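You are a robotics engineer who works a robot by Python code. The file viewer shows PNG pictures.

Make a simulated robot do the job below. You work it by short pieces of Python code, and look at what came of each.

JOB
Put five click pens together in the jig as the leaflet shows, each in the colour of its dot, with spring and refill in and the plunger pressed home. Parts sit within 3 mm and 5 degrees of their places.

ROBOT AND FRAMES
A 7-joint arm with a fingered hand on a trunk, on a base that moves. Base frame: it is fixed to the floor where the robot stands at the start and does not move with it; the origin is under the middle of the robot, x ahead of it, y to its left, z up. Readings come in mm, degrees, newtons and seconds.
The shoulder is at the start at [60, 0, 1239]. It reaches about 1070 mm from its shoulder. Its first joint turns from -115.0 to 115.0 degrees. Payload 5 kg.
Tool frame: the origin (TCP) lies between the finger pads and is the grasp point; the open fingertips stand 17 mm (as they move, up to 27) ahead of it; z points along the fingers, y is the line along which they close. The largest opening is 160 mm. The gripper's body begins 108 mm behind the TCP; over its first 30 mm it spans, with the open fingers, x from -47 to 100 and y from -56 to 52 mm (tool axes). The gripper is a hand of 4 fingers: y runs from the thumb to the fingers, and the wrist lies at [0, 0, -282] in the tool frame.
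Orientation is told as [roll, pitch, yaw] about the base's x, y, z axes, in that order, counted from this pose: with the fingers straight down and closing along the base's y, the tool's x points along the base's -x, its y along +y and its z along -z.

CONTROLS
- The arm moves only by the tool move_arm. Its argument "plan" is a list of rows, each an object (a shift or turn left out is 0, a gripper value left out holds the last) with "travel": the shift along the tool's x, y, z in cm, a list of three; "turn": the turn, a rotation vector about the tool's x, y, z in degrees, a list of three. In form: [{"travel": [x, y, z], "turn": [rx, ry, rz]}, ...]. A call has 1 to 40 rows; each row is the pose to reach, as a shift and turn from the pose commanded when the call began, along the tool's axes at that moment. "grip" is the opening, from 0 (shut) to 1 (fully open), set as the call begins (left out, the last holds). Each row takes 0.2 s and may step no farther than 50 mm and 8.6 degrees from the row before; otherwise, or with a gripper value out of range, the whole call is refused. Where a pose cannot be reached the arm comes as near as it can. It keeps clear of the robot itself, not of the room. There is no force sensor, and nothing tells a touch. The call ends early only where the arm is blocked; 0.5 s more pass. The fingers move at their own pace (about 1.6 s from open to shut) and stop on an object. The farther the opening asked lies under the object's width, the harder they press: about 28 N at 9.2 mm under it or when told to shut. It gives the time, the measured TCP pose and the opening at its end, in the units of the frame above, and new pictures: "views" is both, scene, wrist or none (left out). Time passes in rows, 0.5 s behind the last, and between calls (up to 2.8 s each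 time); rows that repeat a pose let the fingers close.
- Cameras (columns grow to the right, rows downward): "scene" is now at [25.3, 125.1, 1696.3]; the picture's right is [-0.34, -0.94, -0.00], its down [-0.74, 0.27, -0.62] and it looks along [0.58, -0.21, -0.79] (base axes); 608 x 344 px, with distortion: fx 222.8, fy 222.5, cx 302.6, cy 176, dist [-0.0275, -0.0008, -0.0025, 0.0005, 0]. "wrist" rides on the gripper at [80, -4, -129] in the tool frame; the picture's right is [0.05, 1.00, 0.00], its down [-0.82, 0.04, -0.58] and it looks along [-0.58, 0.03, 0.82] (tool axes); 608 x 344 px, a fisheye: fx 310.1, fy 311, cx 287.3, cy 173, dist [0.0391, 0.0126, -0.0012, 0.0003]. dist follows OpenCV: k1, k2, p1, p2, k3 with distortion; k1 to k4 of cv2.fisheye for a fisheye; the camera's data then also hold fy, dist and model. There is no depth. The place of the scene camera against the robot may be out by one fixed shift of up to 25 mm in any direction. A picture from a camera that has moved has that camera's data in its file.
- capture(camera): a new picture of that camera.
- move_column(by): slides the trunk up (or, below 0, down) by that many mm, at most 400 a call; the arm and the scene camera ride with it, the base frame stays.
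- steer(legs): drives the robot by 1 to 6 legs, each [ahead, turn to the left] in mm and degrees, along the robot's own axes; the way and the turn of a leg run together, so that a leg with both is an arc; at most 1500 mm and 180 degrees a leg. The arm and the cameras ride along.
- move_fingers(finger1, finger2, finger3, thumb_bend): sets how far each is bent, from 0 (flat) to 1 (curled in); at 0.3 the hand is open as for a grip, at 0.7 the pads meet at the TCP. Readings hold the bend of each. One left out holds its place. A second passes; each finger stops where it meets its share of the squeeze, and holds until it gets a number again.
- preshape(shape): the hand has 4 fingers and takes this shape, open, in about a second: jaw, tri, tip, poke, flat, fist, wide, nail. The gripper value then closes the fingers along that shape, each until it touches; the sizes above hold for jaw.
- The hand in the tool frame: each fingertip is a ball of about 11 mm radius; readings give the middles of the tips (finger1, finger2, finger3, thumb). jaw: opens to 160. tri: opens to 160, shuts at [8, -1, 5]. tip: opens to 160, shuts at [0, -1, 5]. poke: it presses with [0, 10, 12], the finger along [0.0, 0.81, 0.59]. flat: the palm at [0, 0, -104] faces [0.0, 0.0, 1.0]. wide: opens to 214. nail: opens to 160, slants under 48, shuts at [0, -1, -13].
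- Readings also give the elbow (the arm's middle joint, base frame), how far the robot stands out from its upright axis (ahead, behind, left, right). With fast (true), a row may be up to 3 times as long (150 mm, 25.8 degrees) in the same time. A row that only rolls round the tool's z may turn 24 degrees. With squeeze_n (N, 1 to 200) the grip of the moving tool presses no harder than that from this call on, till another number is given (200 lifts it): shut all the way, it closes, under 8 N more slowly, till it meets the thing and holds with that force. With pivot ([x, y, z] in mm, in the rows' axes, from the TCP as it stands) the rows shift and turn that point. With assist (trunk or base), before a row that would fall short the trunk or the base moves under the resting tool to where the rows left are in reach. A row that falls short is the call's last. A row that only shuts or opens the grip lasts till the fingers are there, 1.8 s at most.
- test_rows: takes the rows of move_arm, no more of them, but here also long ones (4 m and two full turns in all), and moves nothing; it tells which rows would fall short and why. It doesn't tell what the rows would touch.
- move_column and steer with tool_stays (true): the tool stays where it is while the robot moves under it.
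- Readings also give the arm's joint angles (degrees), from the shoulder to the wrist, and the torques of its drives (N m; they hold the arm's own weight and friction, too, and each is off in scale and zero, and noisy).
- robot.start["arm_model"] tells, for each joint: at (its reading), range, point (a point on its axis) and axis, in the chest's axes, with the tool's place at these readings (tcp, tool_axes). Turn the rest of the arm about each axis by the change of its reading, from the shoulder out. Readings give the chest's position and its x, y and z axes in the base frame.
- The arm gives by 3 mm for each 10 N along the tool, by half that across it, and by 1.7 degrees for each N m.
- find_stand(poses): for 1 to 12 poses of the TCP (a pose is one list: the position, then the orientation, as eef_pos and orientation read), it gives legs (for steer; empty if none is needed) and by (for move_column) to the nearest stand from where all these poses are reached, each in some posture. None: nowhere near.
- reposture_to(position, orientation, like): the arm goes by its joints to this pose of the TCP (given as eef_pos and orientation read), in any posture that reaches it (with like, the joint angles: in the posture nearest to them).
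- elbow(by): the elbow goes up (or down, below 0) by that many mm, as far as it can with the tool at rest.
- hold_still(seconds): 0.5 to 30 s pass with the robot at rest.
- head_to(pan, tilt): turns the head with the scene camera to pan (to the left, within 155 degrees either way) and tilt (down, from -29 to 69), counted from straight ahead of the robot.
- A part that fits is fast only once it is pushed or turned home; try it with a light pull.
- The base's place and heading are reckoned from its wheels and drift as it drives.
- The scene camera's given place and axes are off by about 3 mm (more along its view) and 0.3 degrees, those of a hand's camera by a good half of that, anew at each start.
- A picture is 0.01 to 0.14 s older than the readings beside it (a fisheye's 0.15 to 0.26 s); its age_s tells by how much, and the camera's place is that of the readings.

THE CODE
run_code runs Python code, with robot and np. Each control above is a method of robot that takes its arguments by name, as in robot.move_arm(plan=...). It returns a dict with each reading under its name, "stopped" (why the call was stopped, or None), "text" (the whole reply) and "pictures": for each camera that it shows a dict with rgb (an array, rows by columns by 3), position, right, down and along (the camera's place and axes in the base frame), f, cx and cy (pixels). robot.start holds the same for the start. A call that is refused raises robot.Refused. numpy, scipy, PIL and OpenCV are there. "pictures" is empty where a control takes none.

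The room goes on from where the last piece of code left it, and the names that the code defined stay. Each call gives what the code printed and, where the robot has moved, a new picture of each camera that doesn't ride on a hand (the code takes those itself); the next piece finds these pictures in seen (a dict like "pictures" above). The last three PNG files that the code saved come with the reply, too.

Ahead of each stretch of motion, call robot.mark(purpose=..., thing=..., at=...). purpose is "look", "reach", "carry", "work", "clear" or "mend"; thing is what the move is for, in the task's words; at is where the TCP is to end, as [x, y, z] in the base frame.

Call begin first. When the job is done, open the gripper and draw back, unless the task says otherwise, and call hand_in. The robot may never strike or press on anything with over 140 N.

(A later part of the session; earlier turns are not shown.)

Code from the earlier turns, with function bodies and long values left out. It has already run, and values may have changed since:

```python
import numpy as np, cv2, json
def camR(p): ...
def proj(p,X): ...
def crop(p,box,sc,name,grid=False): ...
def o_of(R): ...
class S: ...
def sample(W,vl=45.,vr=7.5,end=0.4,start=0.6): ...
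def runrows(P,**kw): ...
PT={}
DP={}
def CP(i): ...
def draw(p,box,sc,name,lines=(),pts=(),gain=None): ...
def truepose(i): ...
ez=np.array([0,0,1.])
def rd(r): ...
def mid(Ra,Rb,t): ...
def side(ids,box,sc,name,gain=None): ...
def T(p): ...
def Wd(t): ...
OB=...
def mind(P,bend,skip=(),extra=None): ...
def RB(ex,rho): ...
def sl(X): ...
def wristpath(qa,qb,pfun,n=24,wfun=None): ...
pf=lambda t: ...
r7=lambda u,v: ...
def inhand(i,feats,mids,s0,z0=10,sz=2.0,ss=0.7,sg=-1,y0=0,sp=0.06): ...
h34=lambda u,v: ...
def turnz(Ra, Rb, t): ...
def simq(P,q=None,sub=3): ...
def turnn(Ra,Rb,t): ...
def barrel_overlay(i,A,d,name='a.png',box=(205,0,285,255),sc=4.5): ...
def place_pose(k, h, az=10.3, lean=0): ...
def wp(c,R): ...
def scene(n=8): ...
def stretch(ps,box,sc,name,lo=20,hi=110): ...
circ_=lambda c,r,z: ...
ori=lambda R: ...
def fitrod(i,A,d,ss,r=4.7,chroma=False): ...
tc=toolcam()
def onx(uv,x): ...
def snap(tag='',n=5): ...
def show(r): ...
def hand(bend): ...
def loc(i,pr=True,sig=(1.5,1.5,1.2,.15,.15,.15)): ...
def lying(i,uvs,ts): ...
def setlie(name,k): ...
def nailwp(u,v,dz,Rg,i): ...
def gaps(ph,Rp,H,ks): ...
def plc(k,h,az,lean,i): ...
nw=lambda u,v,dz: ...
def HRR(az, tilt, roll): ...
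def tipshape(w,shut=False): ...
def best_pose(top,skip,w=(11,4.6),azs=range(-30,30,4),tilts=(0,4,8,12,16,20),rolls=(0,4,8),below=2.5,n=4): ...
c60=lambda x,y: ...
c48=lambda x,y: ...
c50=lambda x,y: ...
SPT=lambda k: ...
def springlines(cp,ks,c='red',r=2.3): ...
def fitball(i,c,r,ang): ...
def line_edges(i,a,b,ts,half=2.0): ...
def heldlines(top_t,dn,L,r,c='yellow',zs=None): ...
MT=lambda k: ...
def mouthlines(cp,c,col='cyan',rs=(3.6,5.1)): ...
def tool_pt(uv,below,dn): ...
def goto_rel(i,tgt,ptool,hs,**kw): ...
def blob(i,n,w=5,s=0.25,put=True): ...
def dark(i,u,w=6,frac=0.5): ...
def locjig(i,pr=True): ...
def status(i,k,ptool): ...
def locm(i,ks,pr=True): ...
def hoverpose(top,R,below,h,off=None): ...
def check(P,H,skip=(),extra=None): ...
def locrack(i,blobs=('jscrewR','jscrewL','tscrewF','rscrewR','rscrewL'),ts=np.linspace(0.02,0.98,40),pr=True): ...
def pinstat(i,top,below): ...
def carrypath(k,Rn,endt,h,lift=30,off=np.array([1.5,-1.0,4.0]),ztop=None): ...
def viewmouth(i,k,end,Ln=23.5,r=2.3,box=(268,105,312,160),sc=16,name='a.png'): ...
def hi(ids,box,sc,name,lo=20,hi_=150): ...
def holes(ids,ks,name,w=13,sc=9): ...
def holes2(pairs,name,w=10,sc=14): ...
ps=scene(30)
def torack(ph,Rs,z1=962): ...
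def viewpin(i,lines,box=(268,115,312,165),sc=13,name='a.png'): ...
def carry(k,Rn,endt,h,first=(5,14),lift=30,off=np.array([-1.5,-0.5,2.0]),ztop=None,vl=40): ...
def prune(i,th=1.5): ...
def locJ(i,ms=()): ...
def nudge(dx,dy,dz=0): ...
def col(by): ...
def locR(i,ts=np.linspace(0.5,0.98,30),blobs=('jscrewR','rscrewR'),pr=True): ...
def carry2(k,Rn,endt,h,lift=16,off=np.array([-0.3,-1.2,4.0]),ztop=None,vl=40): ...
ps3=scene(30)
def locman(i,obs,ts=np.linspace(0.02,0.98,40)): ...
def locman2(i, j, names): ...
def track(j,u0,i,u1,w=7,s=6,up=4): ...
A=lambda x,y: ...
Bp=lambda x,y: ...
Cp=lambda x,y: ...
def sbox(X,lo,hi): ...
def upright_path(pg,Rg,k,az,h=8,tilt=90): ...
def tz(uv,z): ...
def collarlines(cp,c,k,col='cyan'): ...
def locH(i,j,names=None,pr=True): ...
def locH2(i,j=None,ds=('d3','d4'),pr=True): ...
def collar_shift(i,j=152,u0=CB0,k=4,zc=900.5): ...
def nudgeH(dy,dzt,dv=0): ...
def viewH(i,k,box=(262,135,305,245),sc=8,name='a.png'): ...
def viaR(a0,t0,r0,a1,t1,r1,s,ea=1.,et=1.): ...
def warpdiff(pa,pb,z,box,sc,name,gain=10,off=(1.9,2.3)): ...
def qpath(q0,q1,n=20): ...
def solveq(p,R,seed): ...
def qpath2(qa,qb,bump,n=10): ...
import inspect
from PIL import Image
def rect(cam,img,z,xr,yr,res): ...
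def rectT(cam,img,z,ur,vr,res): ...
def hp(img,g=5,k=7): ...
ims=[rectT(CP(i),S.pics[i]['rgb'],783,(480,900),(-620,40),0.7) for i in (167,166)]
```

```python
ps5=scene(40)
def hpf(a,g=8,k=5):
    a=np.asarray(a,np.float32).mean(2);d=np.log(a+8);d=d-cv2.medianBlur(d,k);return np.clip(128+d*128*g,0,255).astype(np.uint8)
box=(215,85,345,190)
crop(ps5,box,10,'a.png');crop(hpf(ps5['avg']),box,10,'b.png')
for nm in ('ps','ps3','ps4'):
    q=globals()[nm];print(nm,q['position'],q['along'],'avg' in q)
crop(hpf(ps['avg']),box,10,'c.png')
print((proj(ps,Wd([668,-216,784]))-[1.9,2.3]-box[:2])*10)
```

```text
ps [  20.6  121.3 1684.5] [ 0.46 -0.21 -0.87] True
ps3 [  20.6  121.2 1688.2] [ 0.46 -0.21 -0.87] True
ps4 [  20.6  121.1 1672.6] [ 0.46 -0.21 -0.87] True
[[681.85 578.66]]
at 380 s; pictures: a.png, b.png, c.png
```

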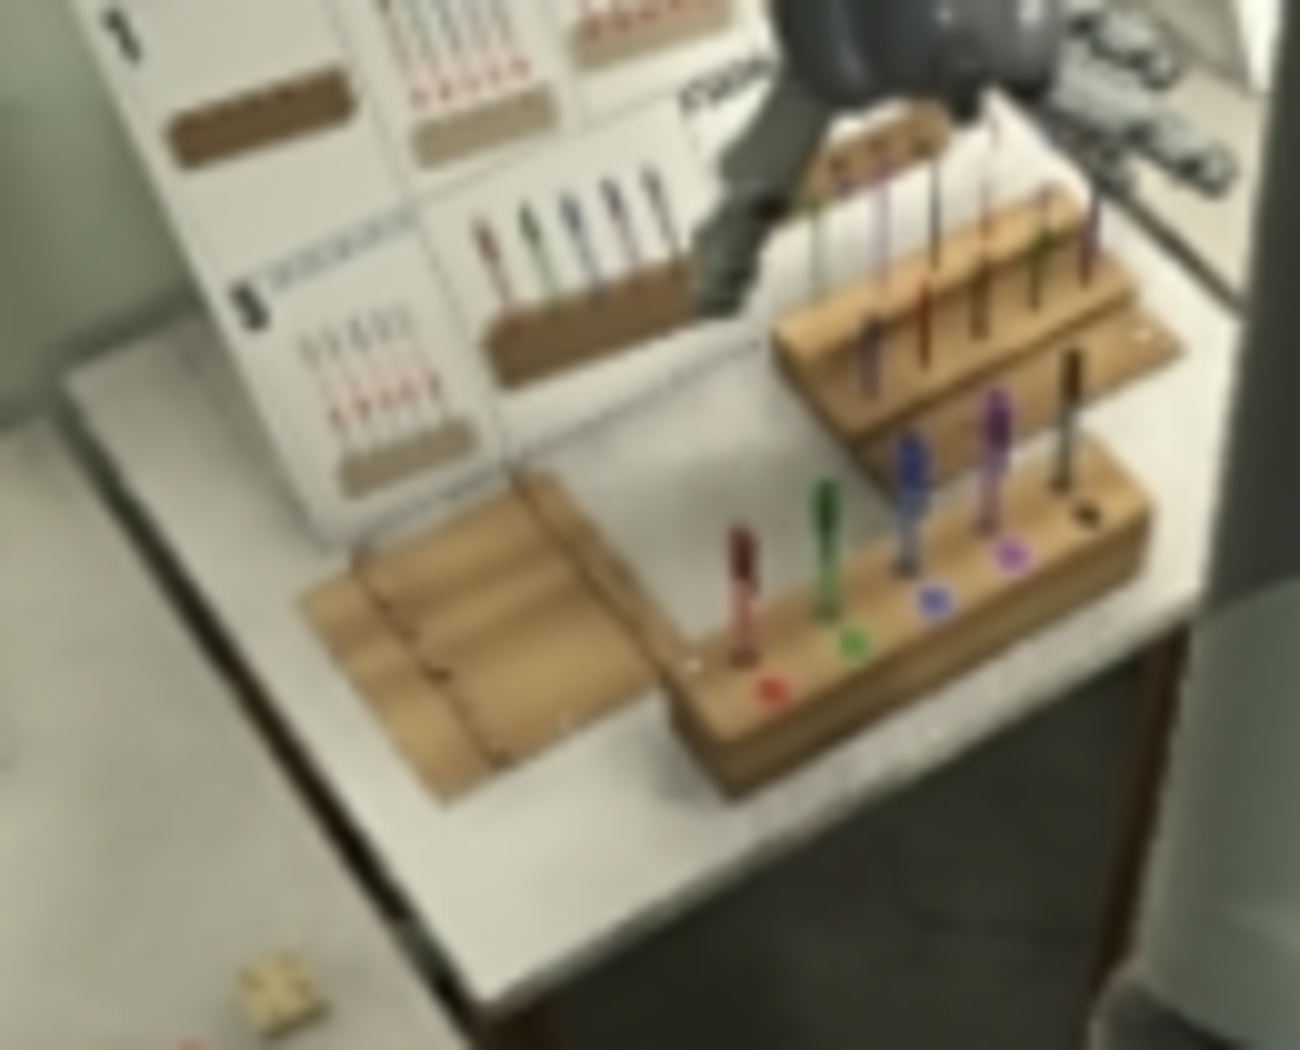

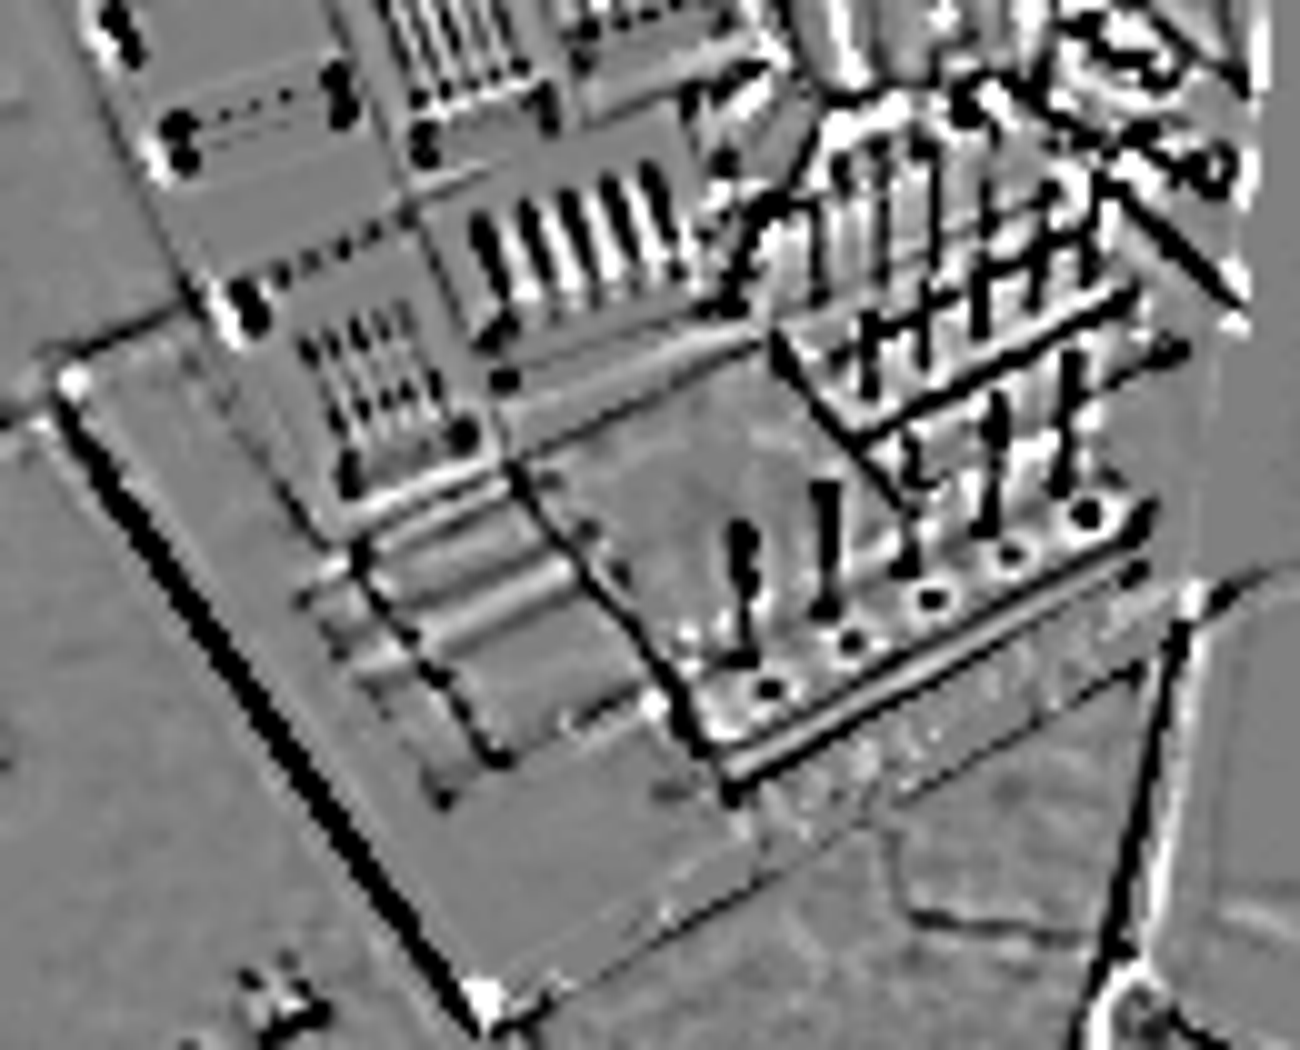

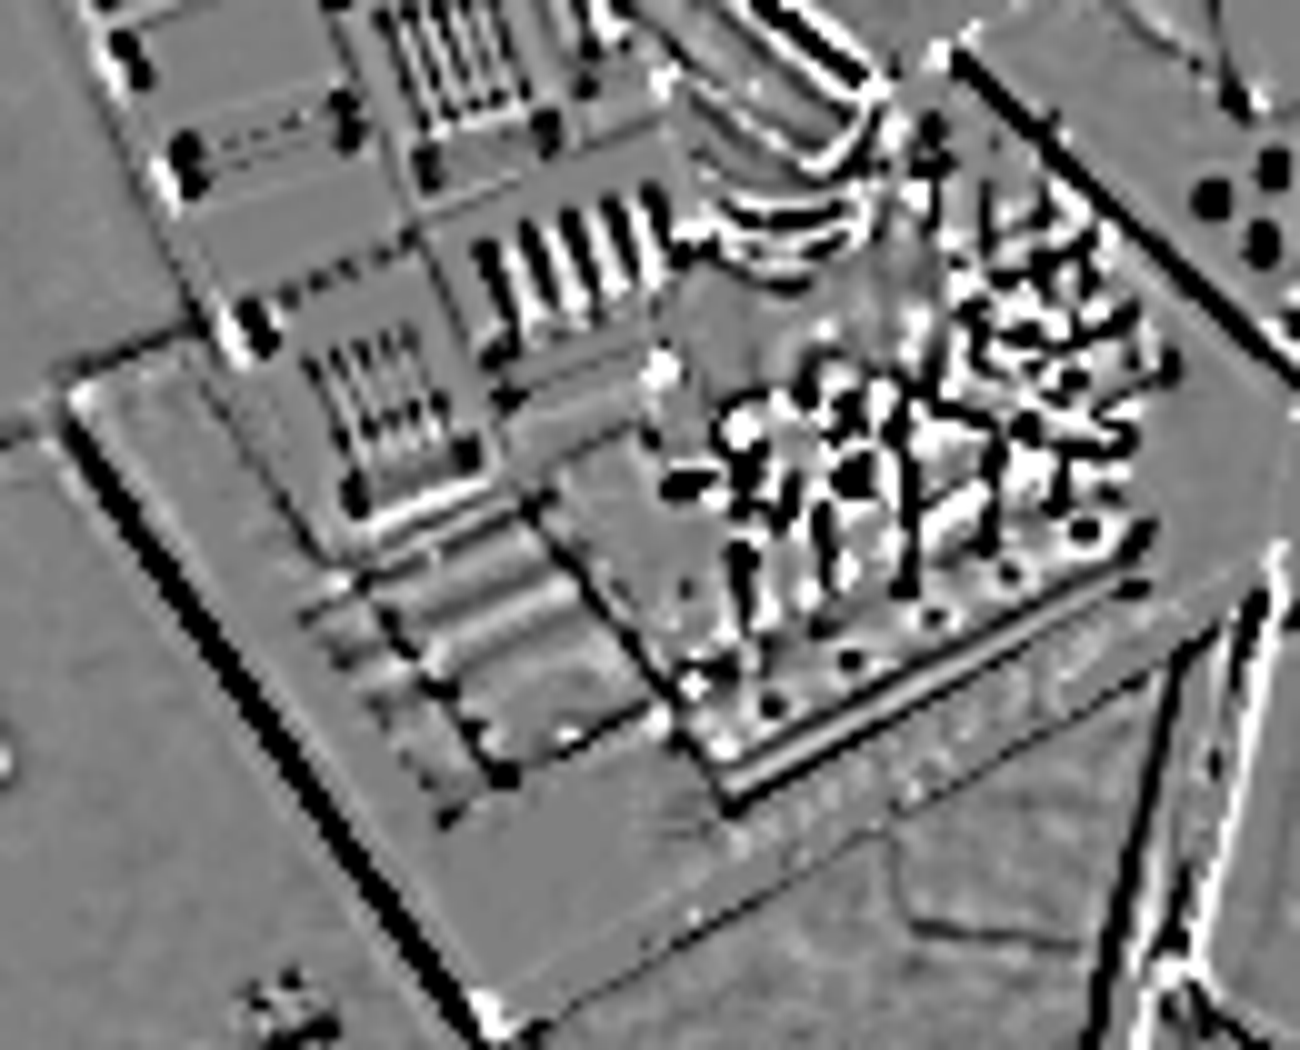

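```python
def camat(p,R):
    q=dict(tc);q['position']=p+R@tc['position'];M=R@camR(tc);q['right'],q['down'],q['along']=M.T;return q
Rl=HRR(2,22,0);pl=Wd([722,-335,975])
c=camat(pl,Rl);print(T(c['position']))
for t in [(776,-70,782),(776,-200,782),(776,-330,782),(776,-520,782),(740,-500,816),(640,-200,782),(600,-130,782),(800,-540,782),(800,-40,782)]: print(t,proj(c,Wd(t)).round())
P=sample([(pl,Rl)]);check(P,hand(tipshape(160)) if False else tipshape(160))
print(best_pose(T(SPT(4)),('sp4',),below=4,n=8))
```

```text
[ 747.6  -333.05 1127.33]
(776, -70, 782) [[ 72. 108.]]
(776, -200, 782) [[163.  91.]]
(776, -330, 782) [[276.  75.]]
(776, -520, 782) [[437.  67.]]
(740, -500, 816) [[438.  98.]]
(640, -200, 782) [[181. 204.]]
(600, -130, 782) [[138. 237.]]
(800, -540, 782) [[450.  47.]]
(800, -40, 782) [[53. 94.]]
q range [ 39.  46.  30.  84. -45.  38.  81.] [ 42.  52.  35.  88. -43.  50.  83.] max step [1.2 2.  2.1 1.5 0.9 5.4 0.9]
4 rows; nearest: [(67.6, 'rf2', 'f2tip', 3), (68.3, 'bar4', 'f2tip', 0), (74.0, 'rf3', 'f2tip', 3), (76.6, 'rf1', 'f2tip', 3)]
every row is in reach
[((6.2, 'next', 'f3tip'), 26, 0, 0), ((5.5, 'rack2', 'thtip'), -22, 16, 0), ((5.5, 'rack2', 'thtip'), -22, 20, 0), ((5.5, 'next', 'f3tip'), -18, 12, 0), ((5.4, 'rack2', 'thtip'), -22, 12, 0), ((4.9, 'next', 'f3tip'), -18, 16, 0), ((4.8, 'next', 'f3tip'), 26, 4, 0), ((4.6, 'rack2', 'thtip'), -26, 20, 0)]
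at 380 s; pictures: scene
```

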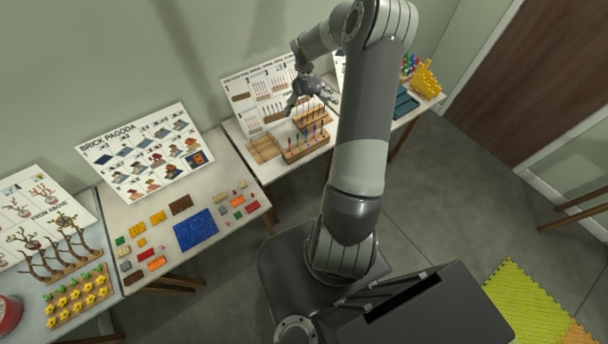

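```python
robot.mark(purpose='mend',thing='lost spring',at=[float(x) for x in pl])
runrows(P);S.last=robot.hold_still(seconds=0.5);p=snap('search back',n=8)
crop(p,(0,0,608,344),3,'a.png');crop(hp(p['rgb']).astype(np.uint8),(0,0,608,344),3,'b.png')
```

```text
t 381.2 stop None T [ 721.8 -332.4  977. ] w 159.0 q [41.8, 51.8, 35.1, 84.5, -43.8, 37.9, 81.5] chest 1225.4
   err [-0.7  2.5  2. ] [0.18 0.11 0.07]
pic 168 search back
at 382 s; pictures: scene, a.png, b.png
```

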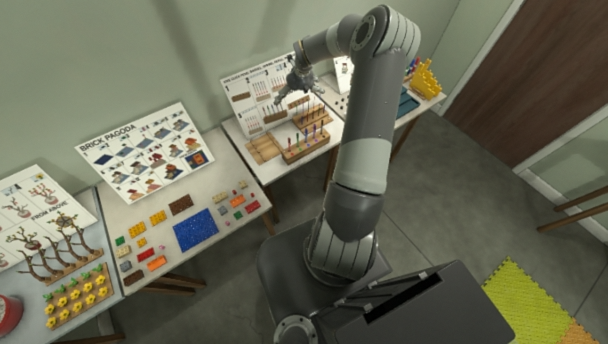

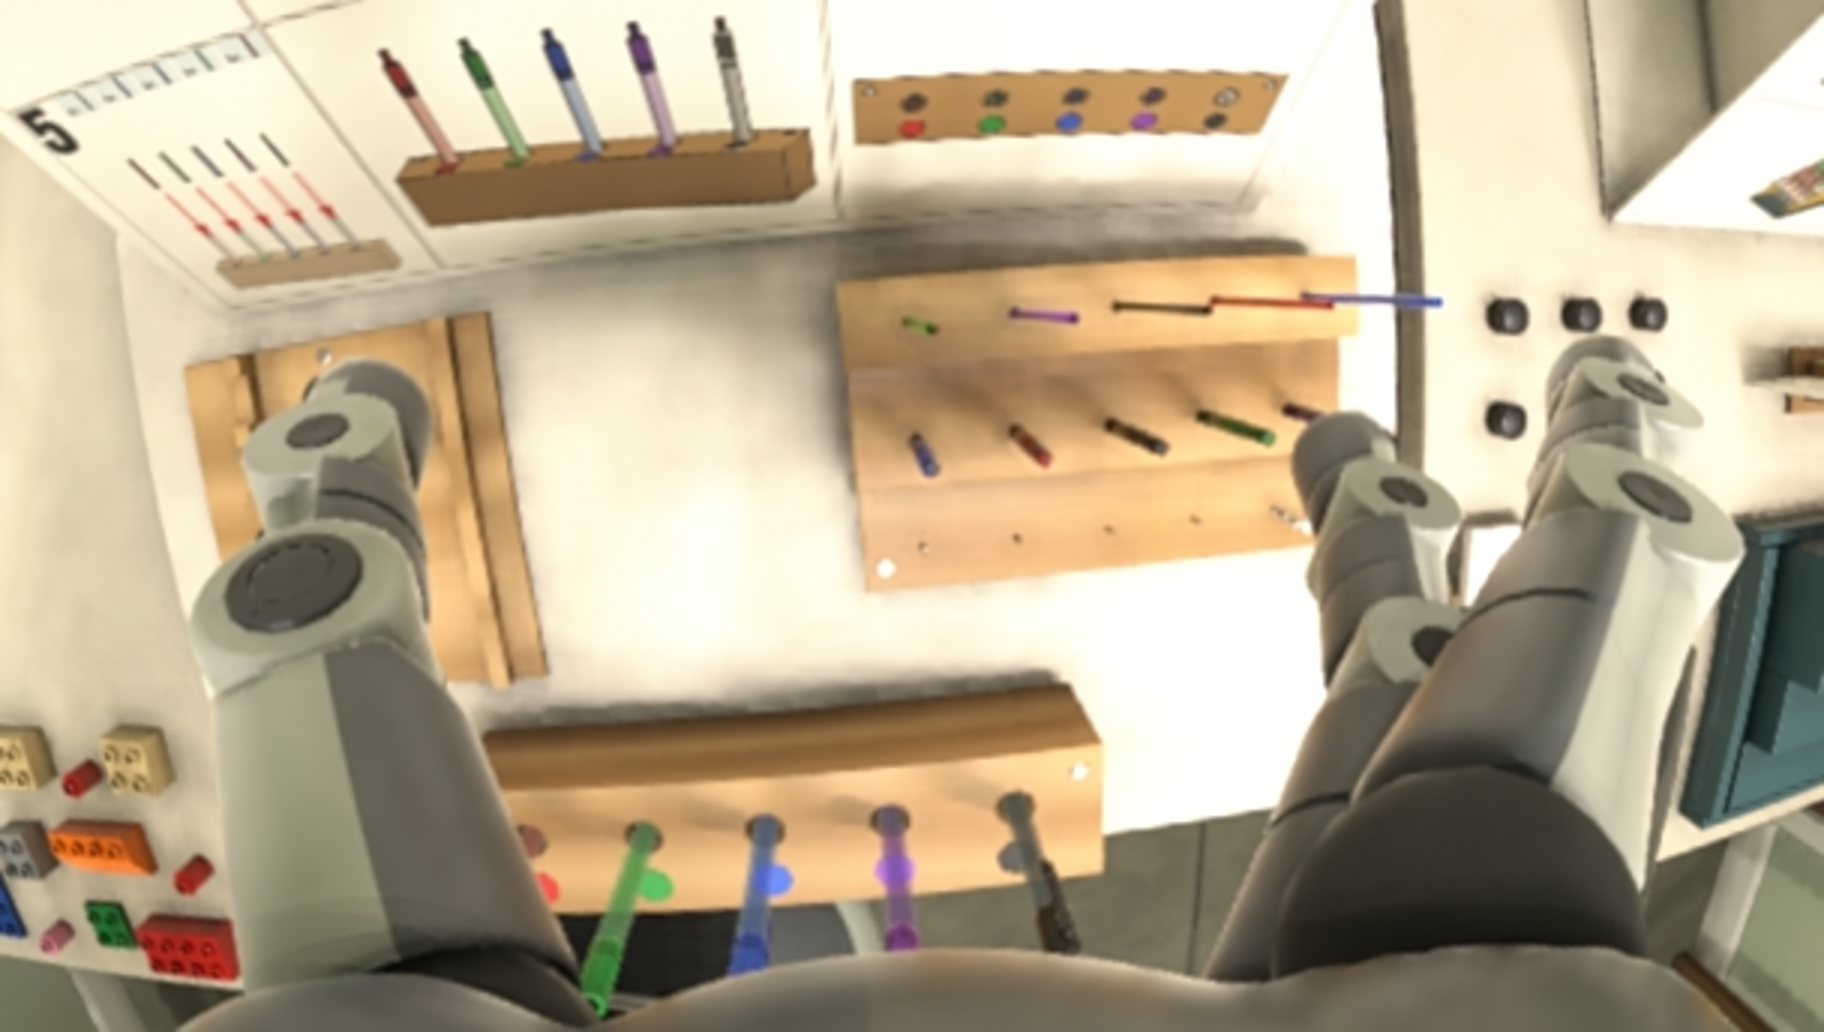

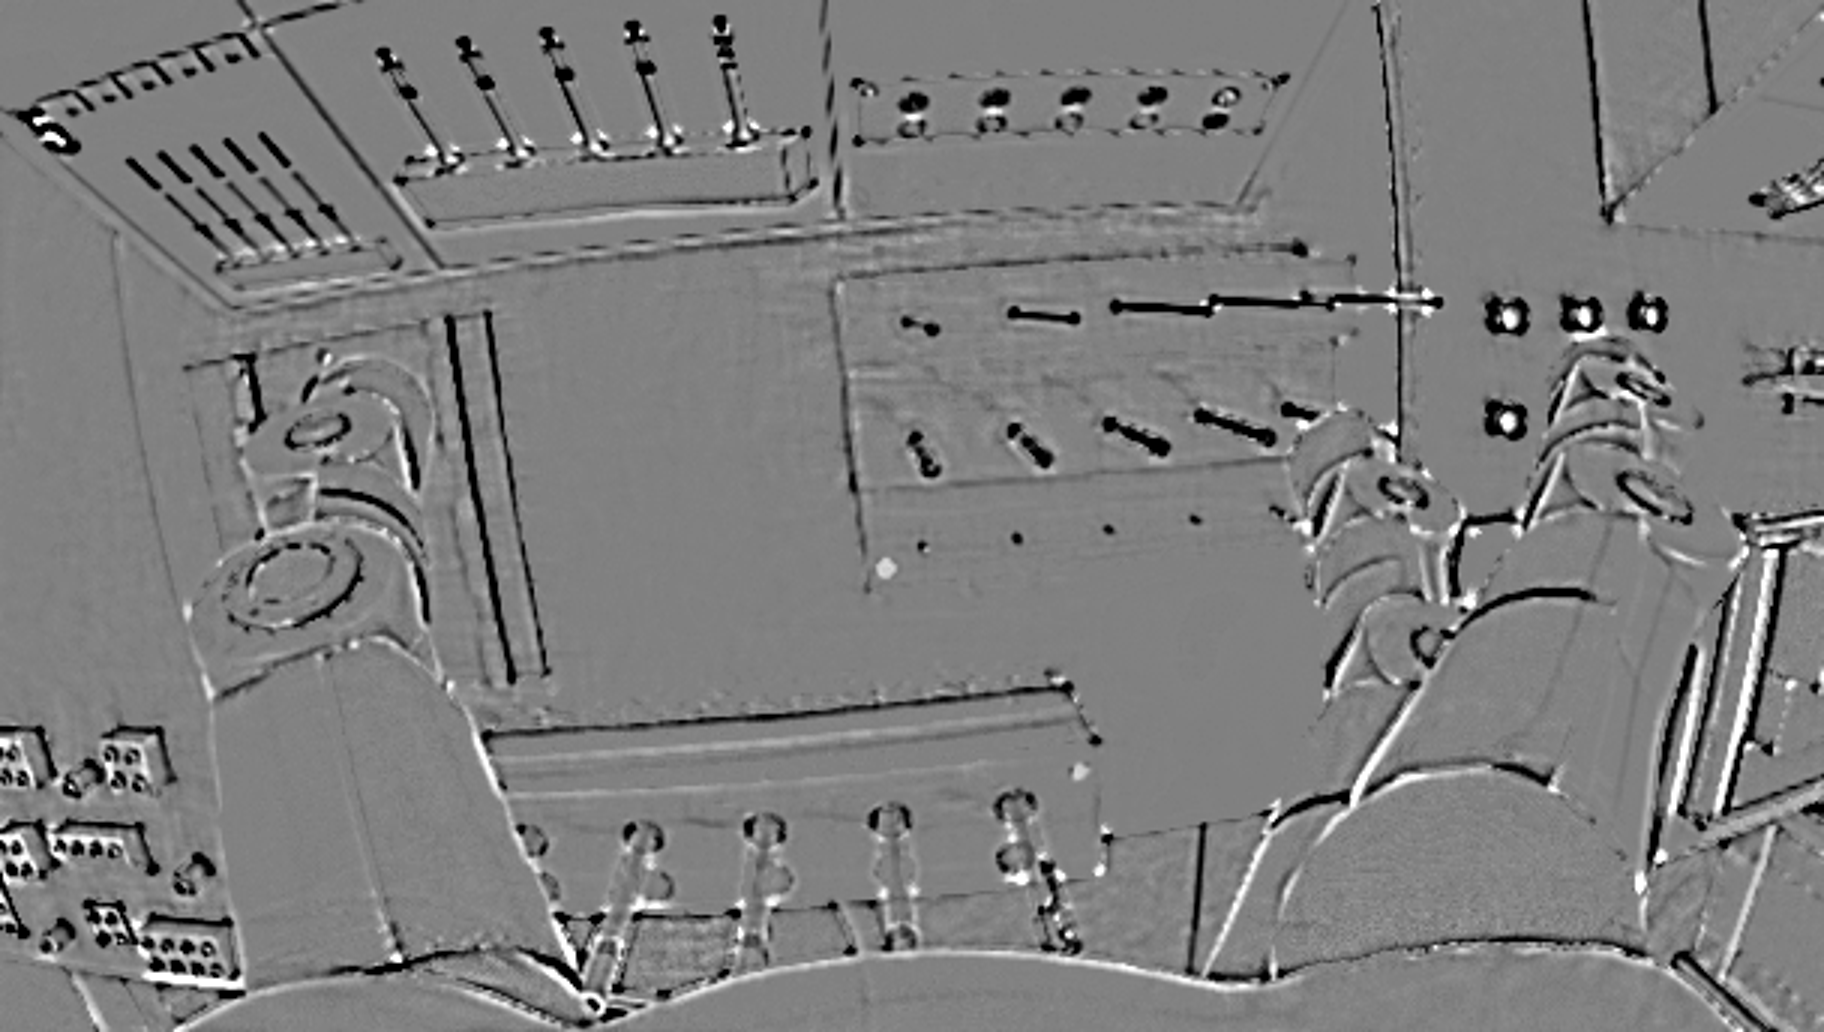

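```python
ps6=scene(40)
def rs(p,z,xr,yr,res,off=(1.9,2.3)):
    q=dict(p);q['cx']=p['cx']-off[0];q['cy']=p['cy']-off[1];return rect(q,p['avg'],z,xr,yr,res)
def hl(p,g=5,k=7):
    a=np.log(np.asarray(p['avg'],np.float32).mean(2)+6);d=a-cv2.GaussianBlur(a,(0,0),2.0);q=dict(p);q['avg']=np.dstack([np.clip(128+d*128*g,0,255)]*3);return q
ims=[]
for p_ in (ps,ps3,ps6):
    a=rs(p_,0,(-100,1000),(-800,300),2.0);a=np.clip(a/110.,0,1)**0.8*255;b=np.clip(rs(hl(p_),0,(-100,1000),(-800,300),2.0),0,255);ims.append(np.vstack([a,b]))
Image.fromarray(np.hstack(ims).astype(np.uint8)).save('a.png')
crop(S.pics[168],(50,70,300,250),7,'b.png')
```

```text
at 382 s; pictures: a.png, b.png
```

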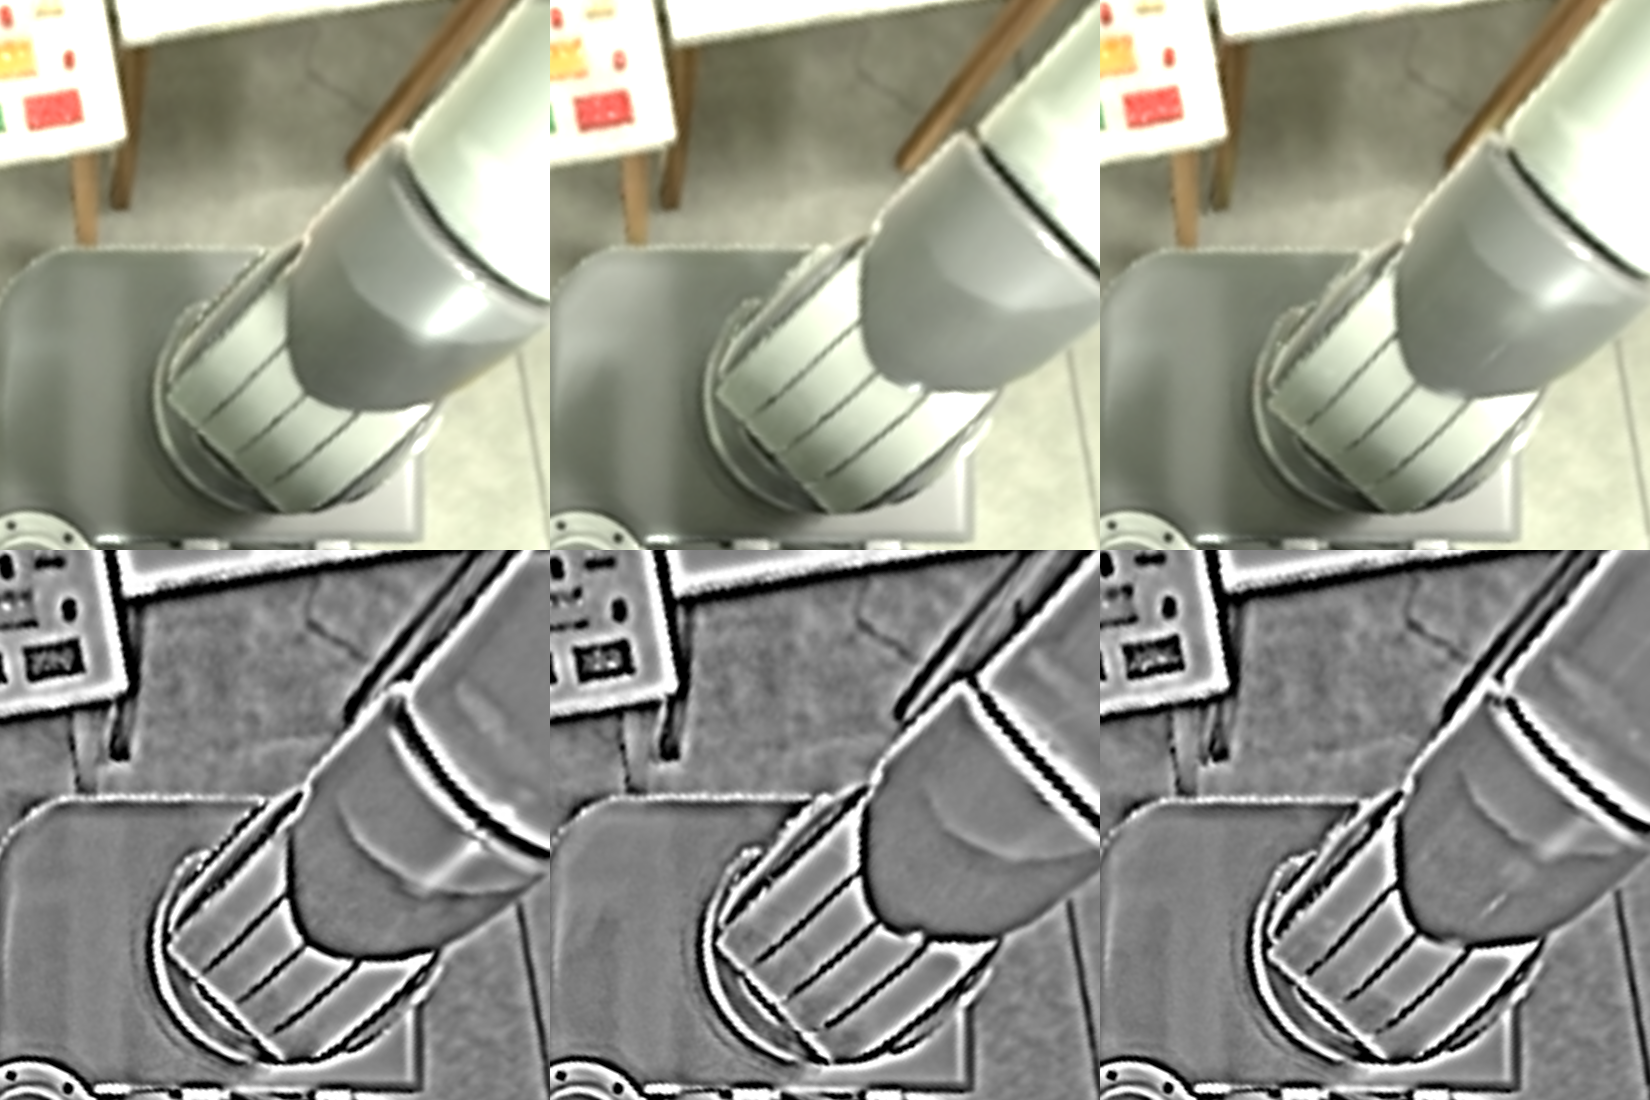

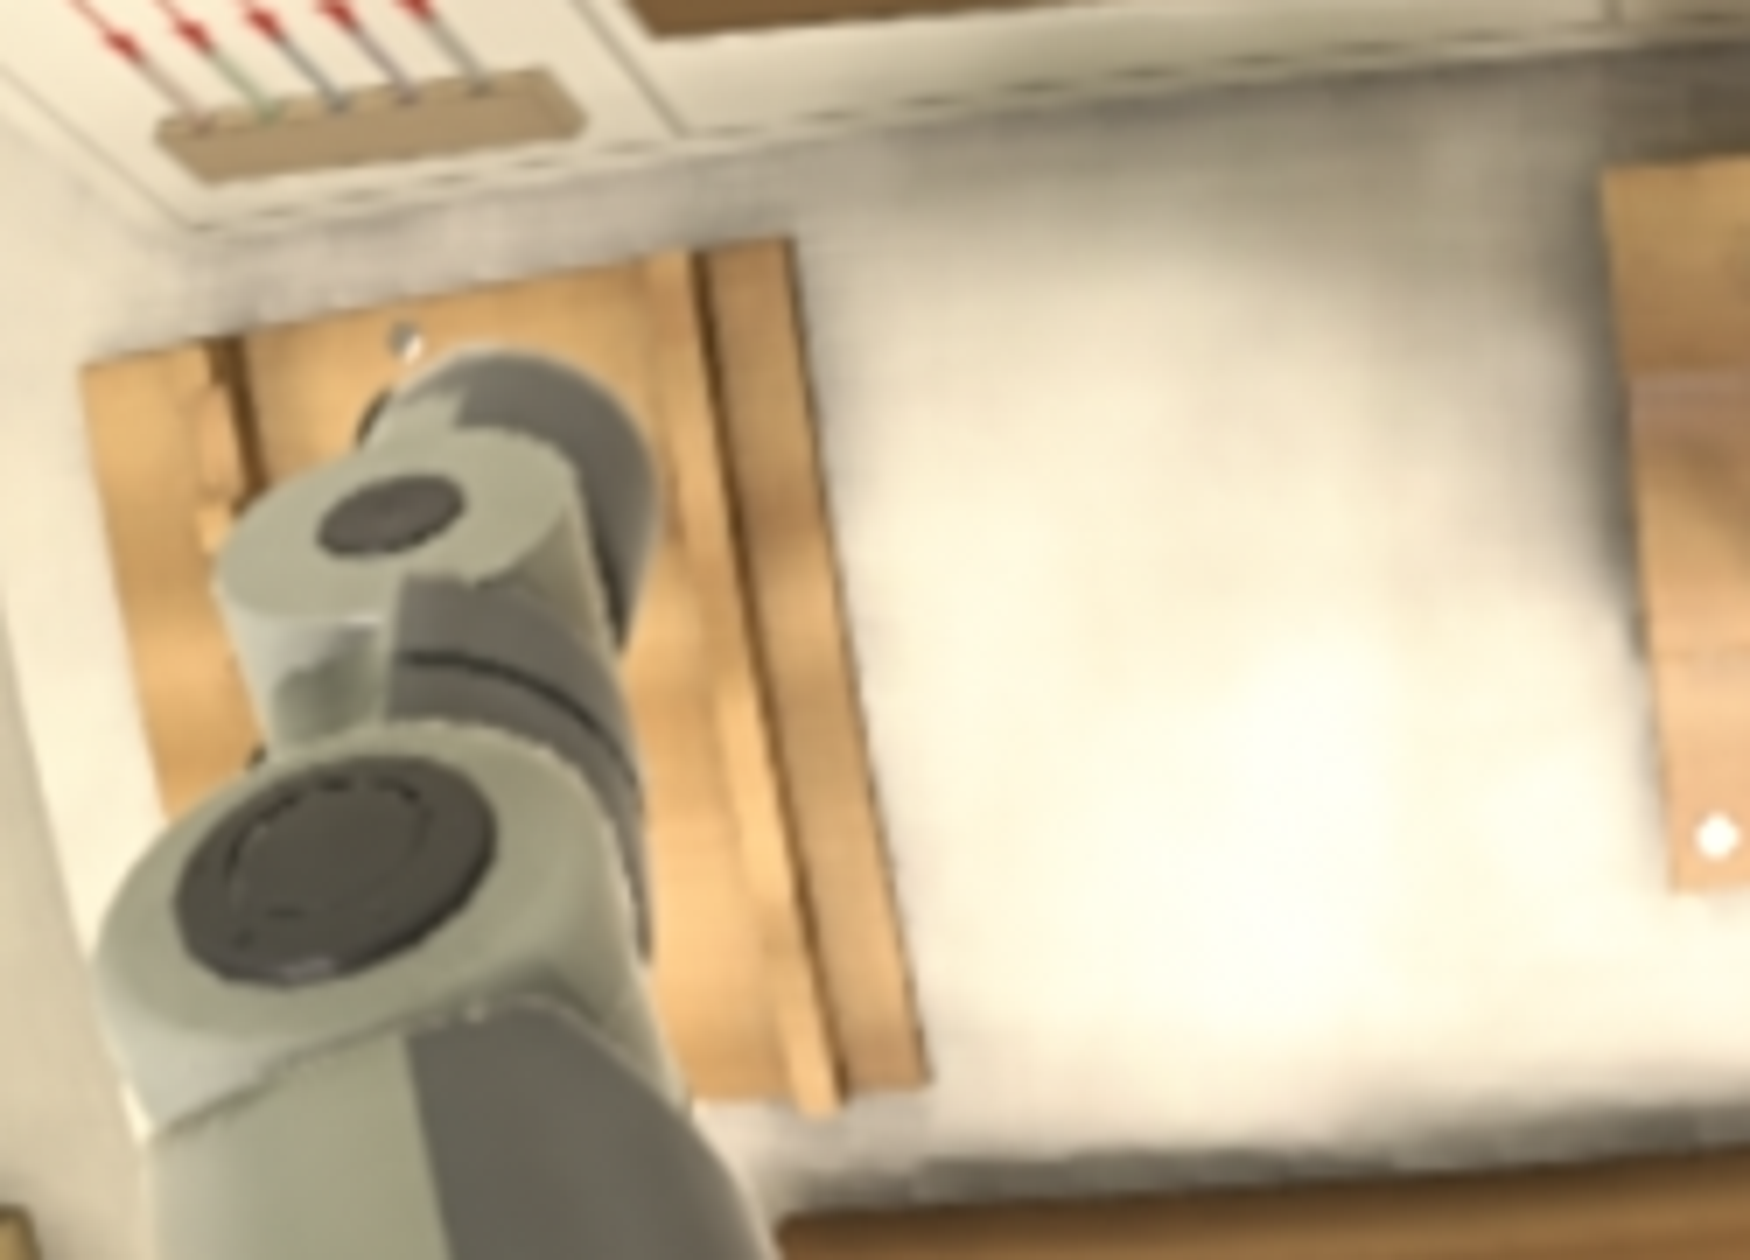

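```python
for i in (99,103,117,130,137):
    Rc=S.pics[i]['cmd'][1];zz=Rc[:,2];yy=Rc[:,1]
    print(i,S.pics[i]['tag'],'az',np.degrees(np.arctan2(yy[0],-yy[1])).round(1),'tilt',np.degrees(np.arcsin(Rc[2,0])).round(1),'roll',np.degrees(np.arcsin(yy[2])).round(1),T(S.pics[i]['cmd'][0]).round(1),'true',T(truepose(i)[0]).round(1),'eef',T(S.pics[i]['eef']).round(1),S.pics[i]['tips'],S.pics[i]['q'])
print(best_pose(T(SPT(4)),('sp4',),below=4,n=12,azs=range(-30,40,3),tilts=(0,2,4,6,8),rolls=(-6,-4,-2,0,2)))
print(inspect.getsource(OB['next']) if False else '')
side([117,118,119,121,122],(268,115,312,175),8,'a.png',gain=0.7)
side([130,131,132,133,136,137],(268,115,312,175),7,'b.png',gain=0.7)
```

```text
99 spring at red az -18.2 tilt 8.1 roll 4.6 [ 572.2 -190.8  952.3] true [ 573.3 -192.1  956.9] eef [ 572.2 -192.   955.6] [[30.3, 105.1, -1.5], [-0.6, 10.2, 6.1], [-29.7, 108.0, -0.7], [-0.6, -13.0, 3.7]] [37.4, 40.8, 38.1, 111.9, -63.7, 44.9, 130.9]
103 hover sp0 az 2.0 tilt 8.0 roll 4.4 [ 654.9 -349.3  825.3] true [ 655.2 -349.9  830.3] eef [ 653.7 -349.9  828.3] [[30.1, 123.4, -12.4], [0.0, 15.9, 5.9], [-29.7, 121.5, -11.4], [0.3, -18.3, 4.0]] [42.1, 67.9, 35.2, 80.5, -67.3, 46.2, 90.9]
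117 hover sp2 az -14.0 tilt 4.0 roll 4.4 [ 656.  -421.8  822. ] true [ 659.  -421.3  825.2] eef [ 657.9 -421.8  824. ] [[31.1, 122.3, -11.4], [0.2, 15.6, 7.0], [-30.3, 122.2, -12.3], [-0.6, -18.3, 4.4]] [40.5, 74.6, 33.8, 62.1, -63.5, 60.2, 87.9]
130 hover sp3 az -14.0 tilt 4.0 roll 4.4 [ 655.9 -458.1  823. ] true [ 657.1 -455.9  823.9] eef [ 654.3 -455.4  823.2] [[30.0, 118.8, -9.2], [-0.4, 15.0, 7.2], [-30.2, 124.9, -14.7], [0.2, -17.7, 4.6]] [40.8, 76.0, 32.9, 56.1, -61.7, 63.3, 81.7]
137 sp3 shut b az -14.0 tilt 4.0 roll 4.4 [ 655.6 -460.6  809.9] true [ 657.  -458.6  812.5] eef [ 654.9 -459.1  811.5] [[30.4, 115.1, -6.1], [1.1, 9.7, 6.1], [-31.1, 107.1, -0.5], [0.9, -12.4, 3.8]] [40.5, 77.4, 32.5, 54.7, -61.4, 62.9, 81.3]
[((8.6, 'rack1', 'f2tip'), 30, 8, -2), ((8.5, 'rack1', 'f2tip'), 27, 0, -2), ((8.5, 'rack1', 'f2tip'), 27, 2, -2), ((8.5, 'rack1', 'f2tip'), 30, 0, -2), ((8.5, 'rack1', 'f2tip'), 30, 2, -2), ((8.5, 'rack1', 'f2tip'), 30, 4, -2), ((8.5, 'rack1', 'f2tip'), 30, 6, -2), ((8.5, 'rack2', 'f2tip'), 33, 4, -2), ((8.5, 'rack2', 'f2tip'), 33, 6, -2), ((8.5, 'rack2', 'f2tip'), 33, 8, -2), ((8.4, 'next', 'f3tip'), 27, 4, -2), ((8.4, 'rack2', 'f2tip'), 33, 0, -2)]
at 382 s; pictures: a.png, b.png
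```

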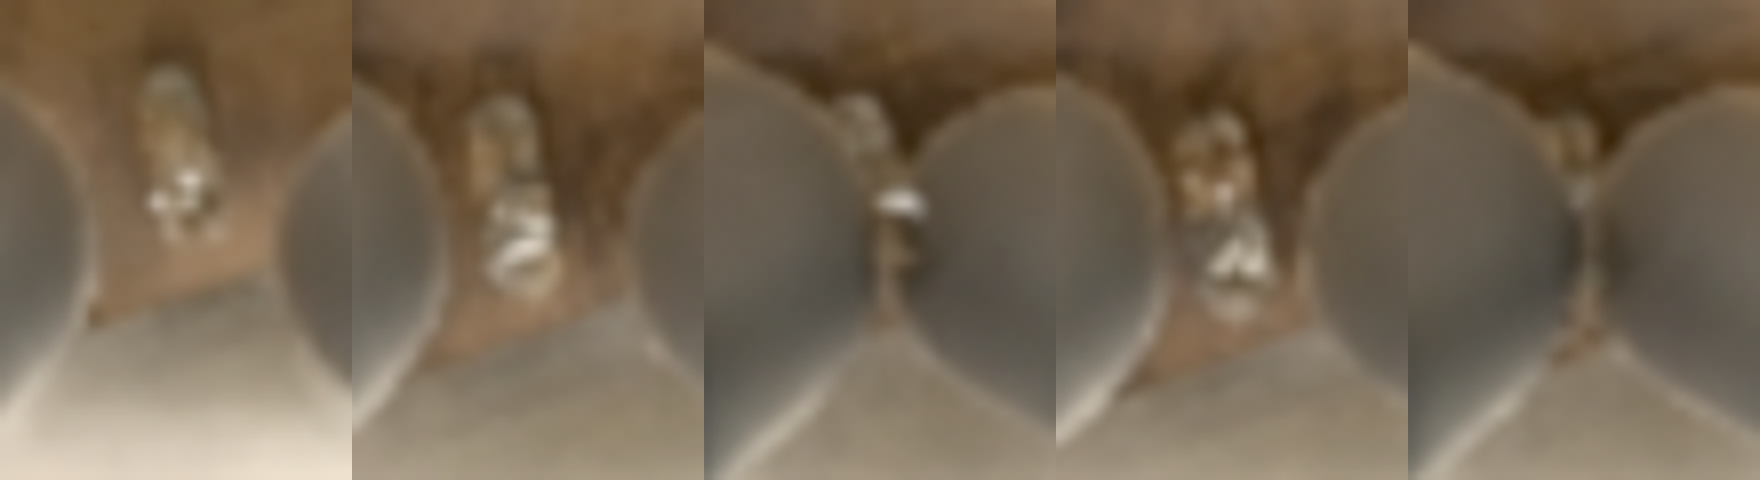

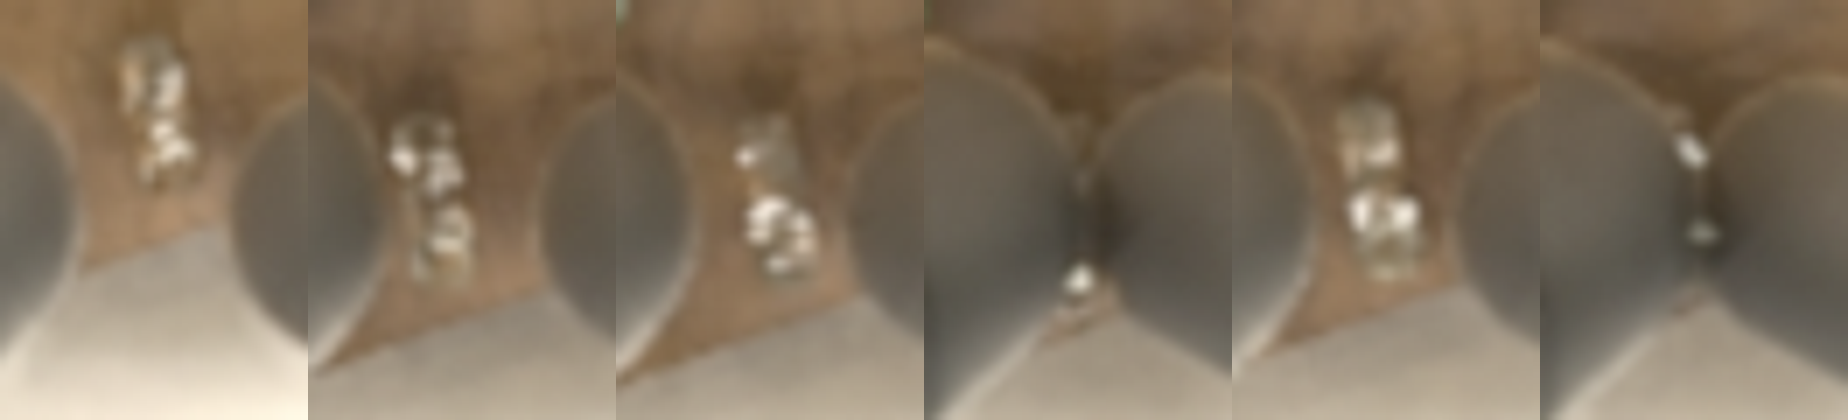

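```python
for az in (-26,-22,-18,-14,-10,0,10,20,24,27,30):
    print(best_pose(T(SPT(4)),('sp4',),below=4,n=1,azs=(az,),tilts=(4,),rolls=(-4.4,)),best_pose(T(SPT(4)),('sp4','next'),below=4,n=1,azs=(az,),tilts=(4,),rolls=(-4.4,)))
for az in (-18,24):
    Rs=HRR(az,4,-4.4);ph=hoverpose(SPT(4),Rs,4,12,off=np.array([1,1,2.5]))
    a=T(S.p);b=T(ph)
    P=sample([(Wd([b[0]+10,b[1]+25,935]),mid(S.R,Rs,.75)),(Wd([b[0]-2,b[1],880]),Rs),(ph,Rs)],end=0.3);check(P,tipshape(11),skip=('sp4',));print(simq(P)[-1])
```

```text
[((-3.1, 'pl3', 'thmid'), -26, 4, -4.4)] [((-3.1, 'pl3', 'thmid'), -26, 4, -4.4)]
[((0.7, 'pl3', 'thmid'), -22, 4, -4.4)] [((0.7, 'pl3', 'thmid'), -22, 4, -4.4)]
[((4.3, 'pl3', 'thmid'), -18, 4, -4.4)] [((4.3, 'pl3', 'thmid'), -18, 4, -4.4)]
[((6.3, 'pl2', 'thprox'), -14, 4, -4.4)] [((6.3, 'pl2', 'thprox'), -14, 4, -4.4)]
[((7.1, 'next', 'f3tip'), -10, 4, -4.4)] [((7.9, 'rack1', 'thtip'), -10, 4, -4.4)]
[((6.1, 'next', 'f3tip'), 0, 4, -4.4)] [((7.9, 'rack1', 'thtip'), 0, 4, -4.4)]
[((6.1, 'next', 'f3tip'), 10, 4, -4.4)] [((7.9, 'rack1', 'thtip'), 10, 4, -4.4)]
[((6.1, 'next', 'f3tip'), 20, 4, -4.4)] [((7.9, 'rack1', 'thtip'), 20, 4, -4.4)]
[((7.9, 'rack1', 'thtip'), 24, 4, -4.4)] [((7.9, 'rack1', 'thtip'), 24, 4, -4.4)]
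[((7.9, 'rack1', 'thtip'), 27, 4, -4.4)] [((7.9, 'rack1', 'thtip'), 27, 4, -4.4)]
[((7.9, 'rack1', 'thtip'), 30, 4, -4.4)] [((7.9, 'rack1', 'thtip'), 30, 4, -4.4)]
q range [ 37.  53.  22.  46. -48.  42.  74.] [ 43.  78.  34.  82. -44.  68.  79.] max step [2.1 5.9 3.5 8.6 1.4 7.8 2.4]
8 rows; nearest: [(3.5, 'pl3', 'thmid', 7), (8.3, 'pl2', 'thprox', 7), (12.4, 'rack2', 'thtip', 7), (19.9, 'rack1', 'thtip', 7)]
every row is in reach
[ 36.52  77.67  22.12  46.5  -48.16  65.09  75.02]
q range [ 42.  54.  31.  49. -54.  42.  33.] [ 47.  78.  37.  81. -44.  67.  74.] max step [ 2.3  5.1  1.8  7.7  2.7  7.  10.8]
8 rows; nearest: [(16.8, 'rack2', 'f2tip', 7), (19.9, 'rack1', 'thtip', 7), (25.9, 'table', 'thtip', 7), (27.7, 'pl4', 'f2tip', 7)]
every row is in reach
[ 42.1   78.2   31.21  49.17 -53.93  63.46  34.09]
at 382 s; pictures: scene
```

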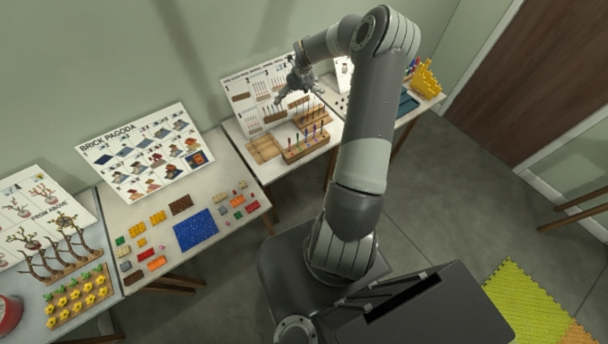

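```python
Rs=HRR(-8,4,-4.4);ph=hoverpose(SPT(4),Rs,4,12,off=Wd([1.5,1.5,2.2]))
a=T(S.p);b=T(ph)
P=sample([(Wd([b[0]+8,b[1]+25,950]),mid(S.R,Rs,.75)),(Wd([b[0]-6,b[1],885]),Rs),(ph,Rs)],end=0.3,vl=40)
check(P,tipshape(11),skip=('sp4',));print(simq(P)[-1])
for j,(pp,RR) in enumerate(P):
    w=max(11,160-100*0.2*j*0.9);print(j,T(pp).round(),round(w),round(mind([(pp,RR)],tipshape(min(w,60)),skip=('sp4',)),1),round(mind([(pp,RR)],[0.3+0.4*(1-w/160)]*4,skip=('sp4',)),1))
```

```text
q range [ 38.  53.  24.  48. -50.  42.  65.] [ 44.  77.  35.  82. -44.  67.  78.] max step [1.7 4.6 2.8 7.2 1.6 7.3 4. ]
9 rows; nearest: [(12.4, 'pl3', 'thmid', 8), (14.0, 'pl2', 'thprox', 8), (14.8, 'rack2', 'thtip', 8), (20.2, 'rack1', 'thtip', 8)]
every row is in reach
[ 38.    77.45  24.37  47.75 -49.68  64.06  65.79]
0 [ 711. -361.  974.] 160 70.3 72.6
1 [ 697. -395.  972.] 142 66.7 70.0
2 [ 682. -430.  966.] 124 68.1 62.2
3 [ 667. -463.  954.] 106 68.5 63.1
4 [ 655. -486.  928.] 88 61.1 57.0
5 [ 650. -495.  892.] 70 32.6 30.3
6 [ 650. -496.  858.] 52 19.0 18.0
7 [ 653. -496.  836.] 34 15.0 14.4
8 [ 655. -496.  822.] 16 12.4 9.9
at 382 s; pictures: scene
```

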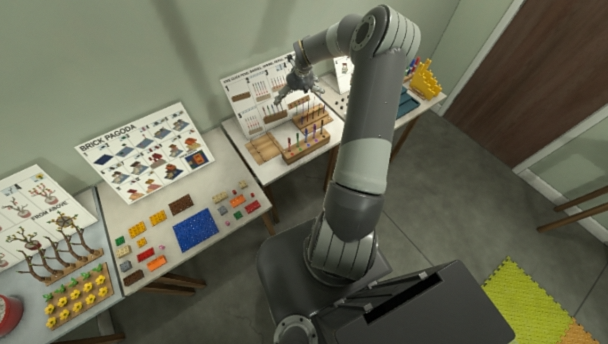

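```python
robot.mark(purpose='reach',thing='spring',at=[float(x) for x in ph-ez*12])
rd(runrows(P,grip=11/160));S.last=robot.hold_still(seconds=0.5);p=snap('hover sp4',n=8);i=S.i
DP[i]=DP[130].copy();locR(i,blobs=('rscrewR','jscrewR'))
cp=CP(i);pinstat(i,SPT(4),4)
draw(p,(0,0,608,344),2.5,'b.png',pts=[(proj(cp,PT[n]),'cyan') for n in ('rscrewR','jscrewR','rackFR','pl4b','pl3b')],lines=[(proj(cp,[PT['rackFL']*t+PT['rackFR']*(1-t) for t in np.linspace(0,1,20)]),'red')])
viewpin(i,springlines(cp,[4]),box=(268,105,312,165),sc=14)
```

```text
t 383.9 stop None T [ 654.5 -494.2  822.7] w 34.2 q [37.6, 77.4, 23.2, 47.3, -48.1, 64.3, 64.8] chest 1225.6
   err [-1.1  1.3  0.9] [ 0.43  0.13 -0.08]
t 383.9 stop None T [ 654.5 -494.2  822.7] w 34.2 q [37.6, 77.4, 23.2, 47.3, -48.1, 64.3, 64.8] chest 1225.6
   err [-1.1  1.3  0.9] [ 0.43  0.13 -0.08]
   tips [[30.0, 124.4, -15.0], [0.0, 18.7, 7.2], [-30.6, 123.4, -13.8], [0.0, -39.9, 5.0]] [0.02, 0.66, 0.02, 0.57] tq [1.73, -33.39, 3.41, -10.76, -0.28, -0.4, 0.09]
pic 169 hover sp4
loc 169 [ 4.9   0.39  6.06 -0.11  0.04 -1.57] sd [0.38 0.43 0.6 ] res {'rscrewR': [0.8, 0.5], 'jscrewR': [-0.7, 0.0]}
pinch above wanted 17.8 needed shift tool [-2.45  0.09 -0.16]
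at 384 s; pictures: scene, b.png, a.png
```

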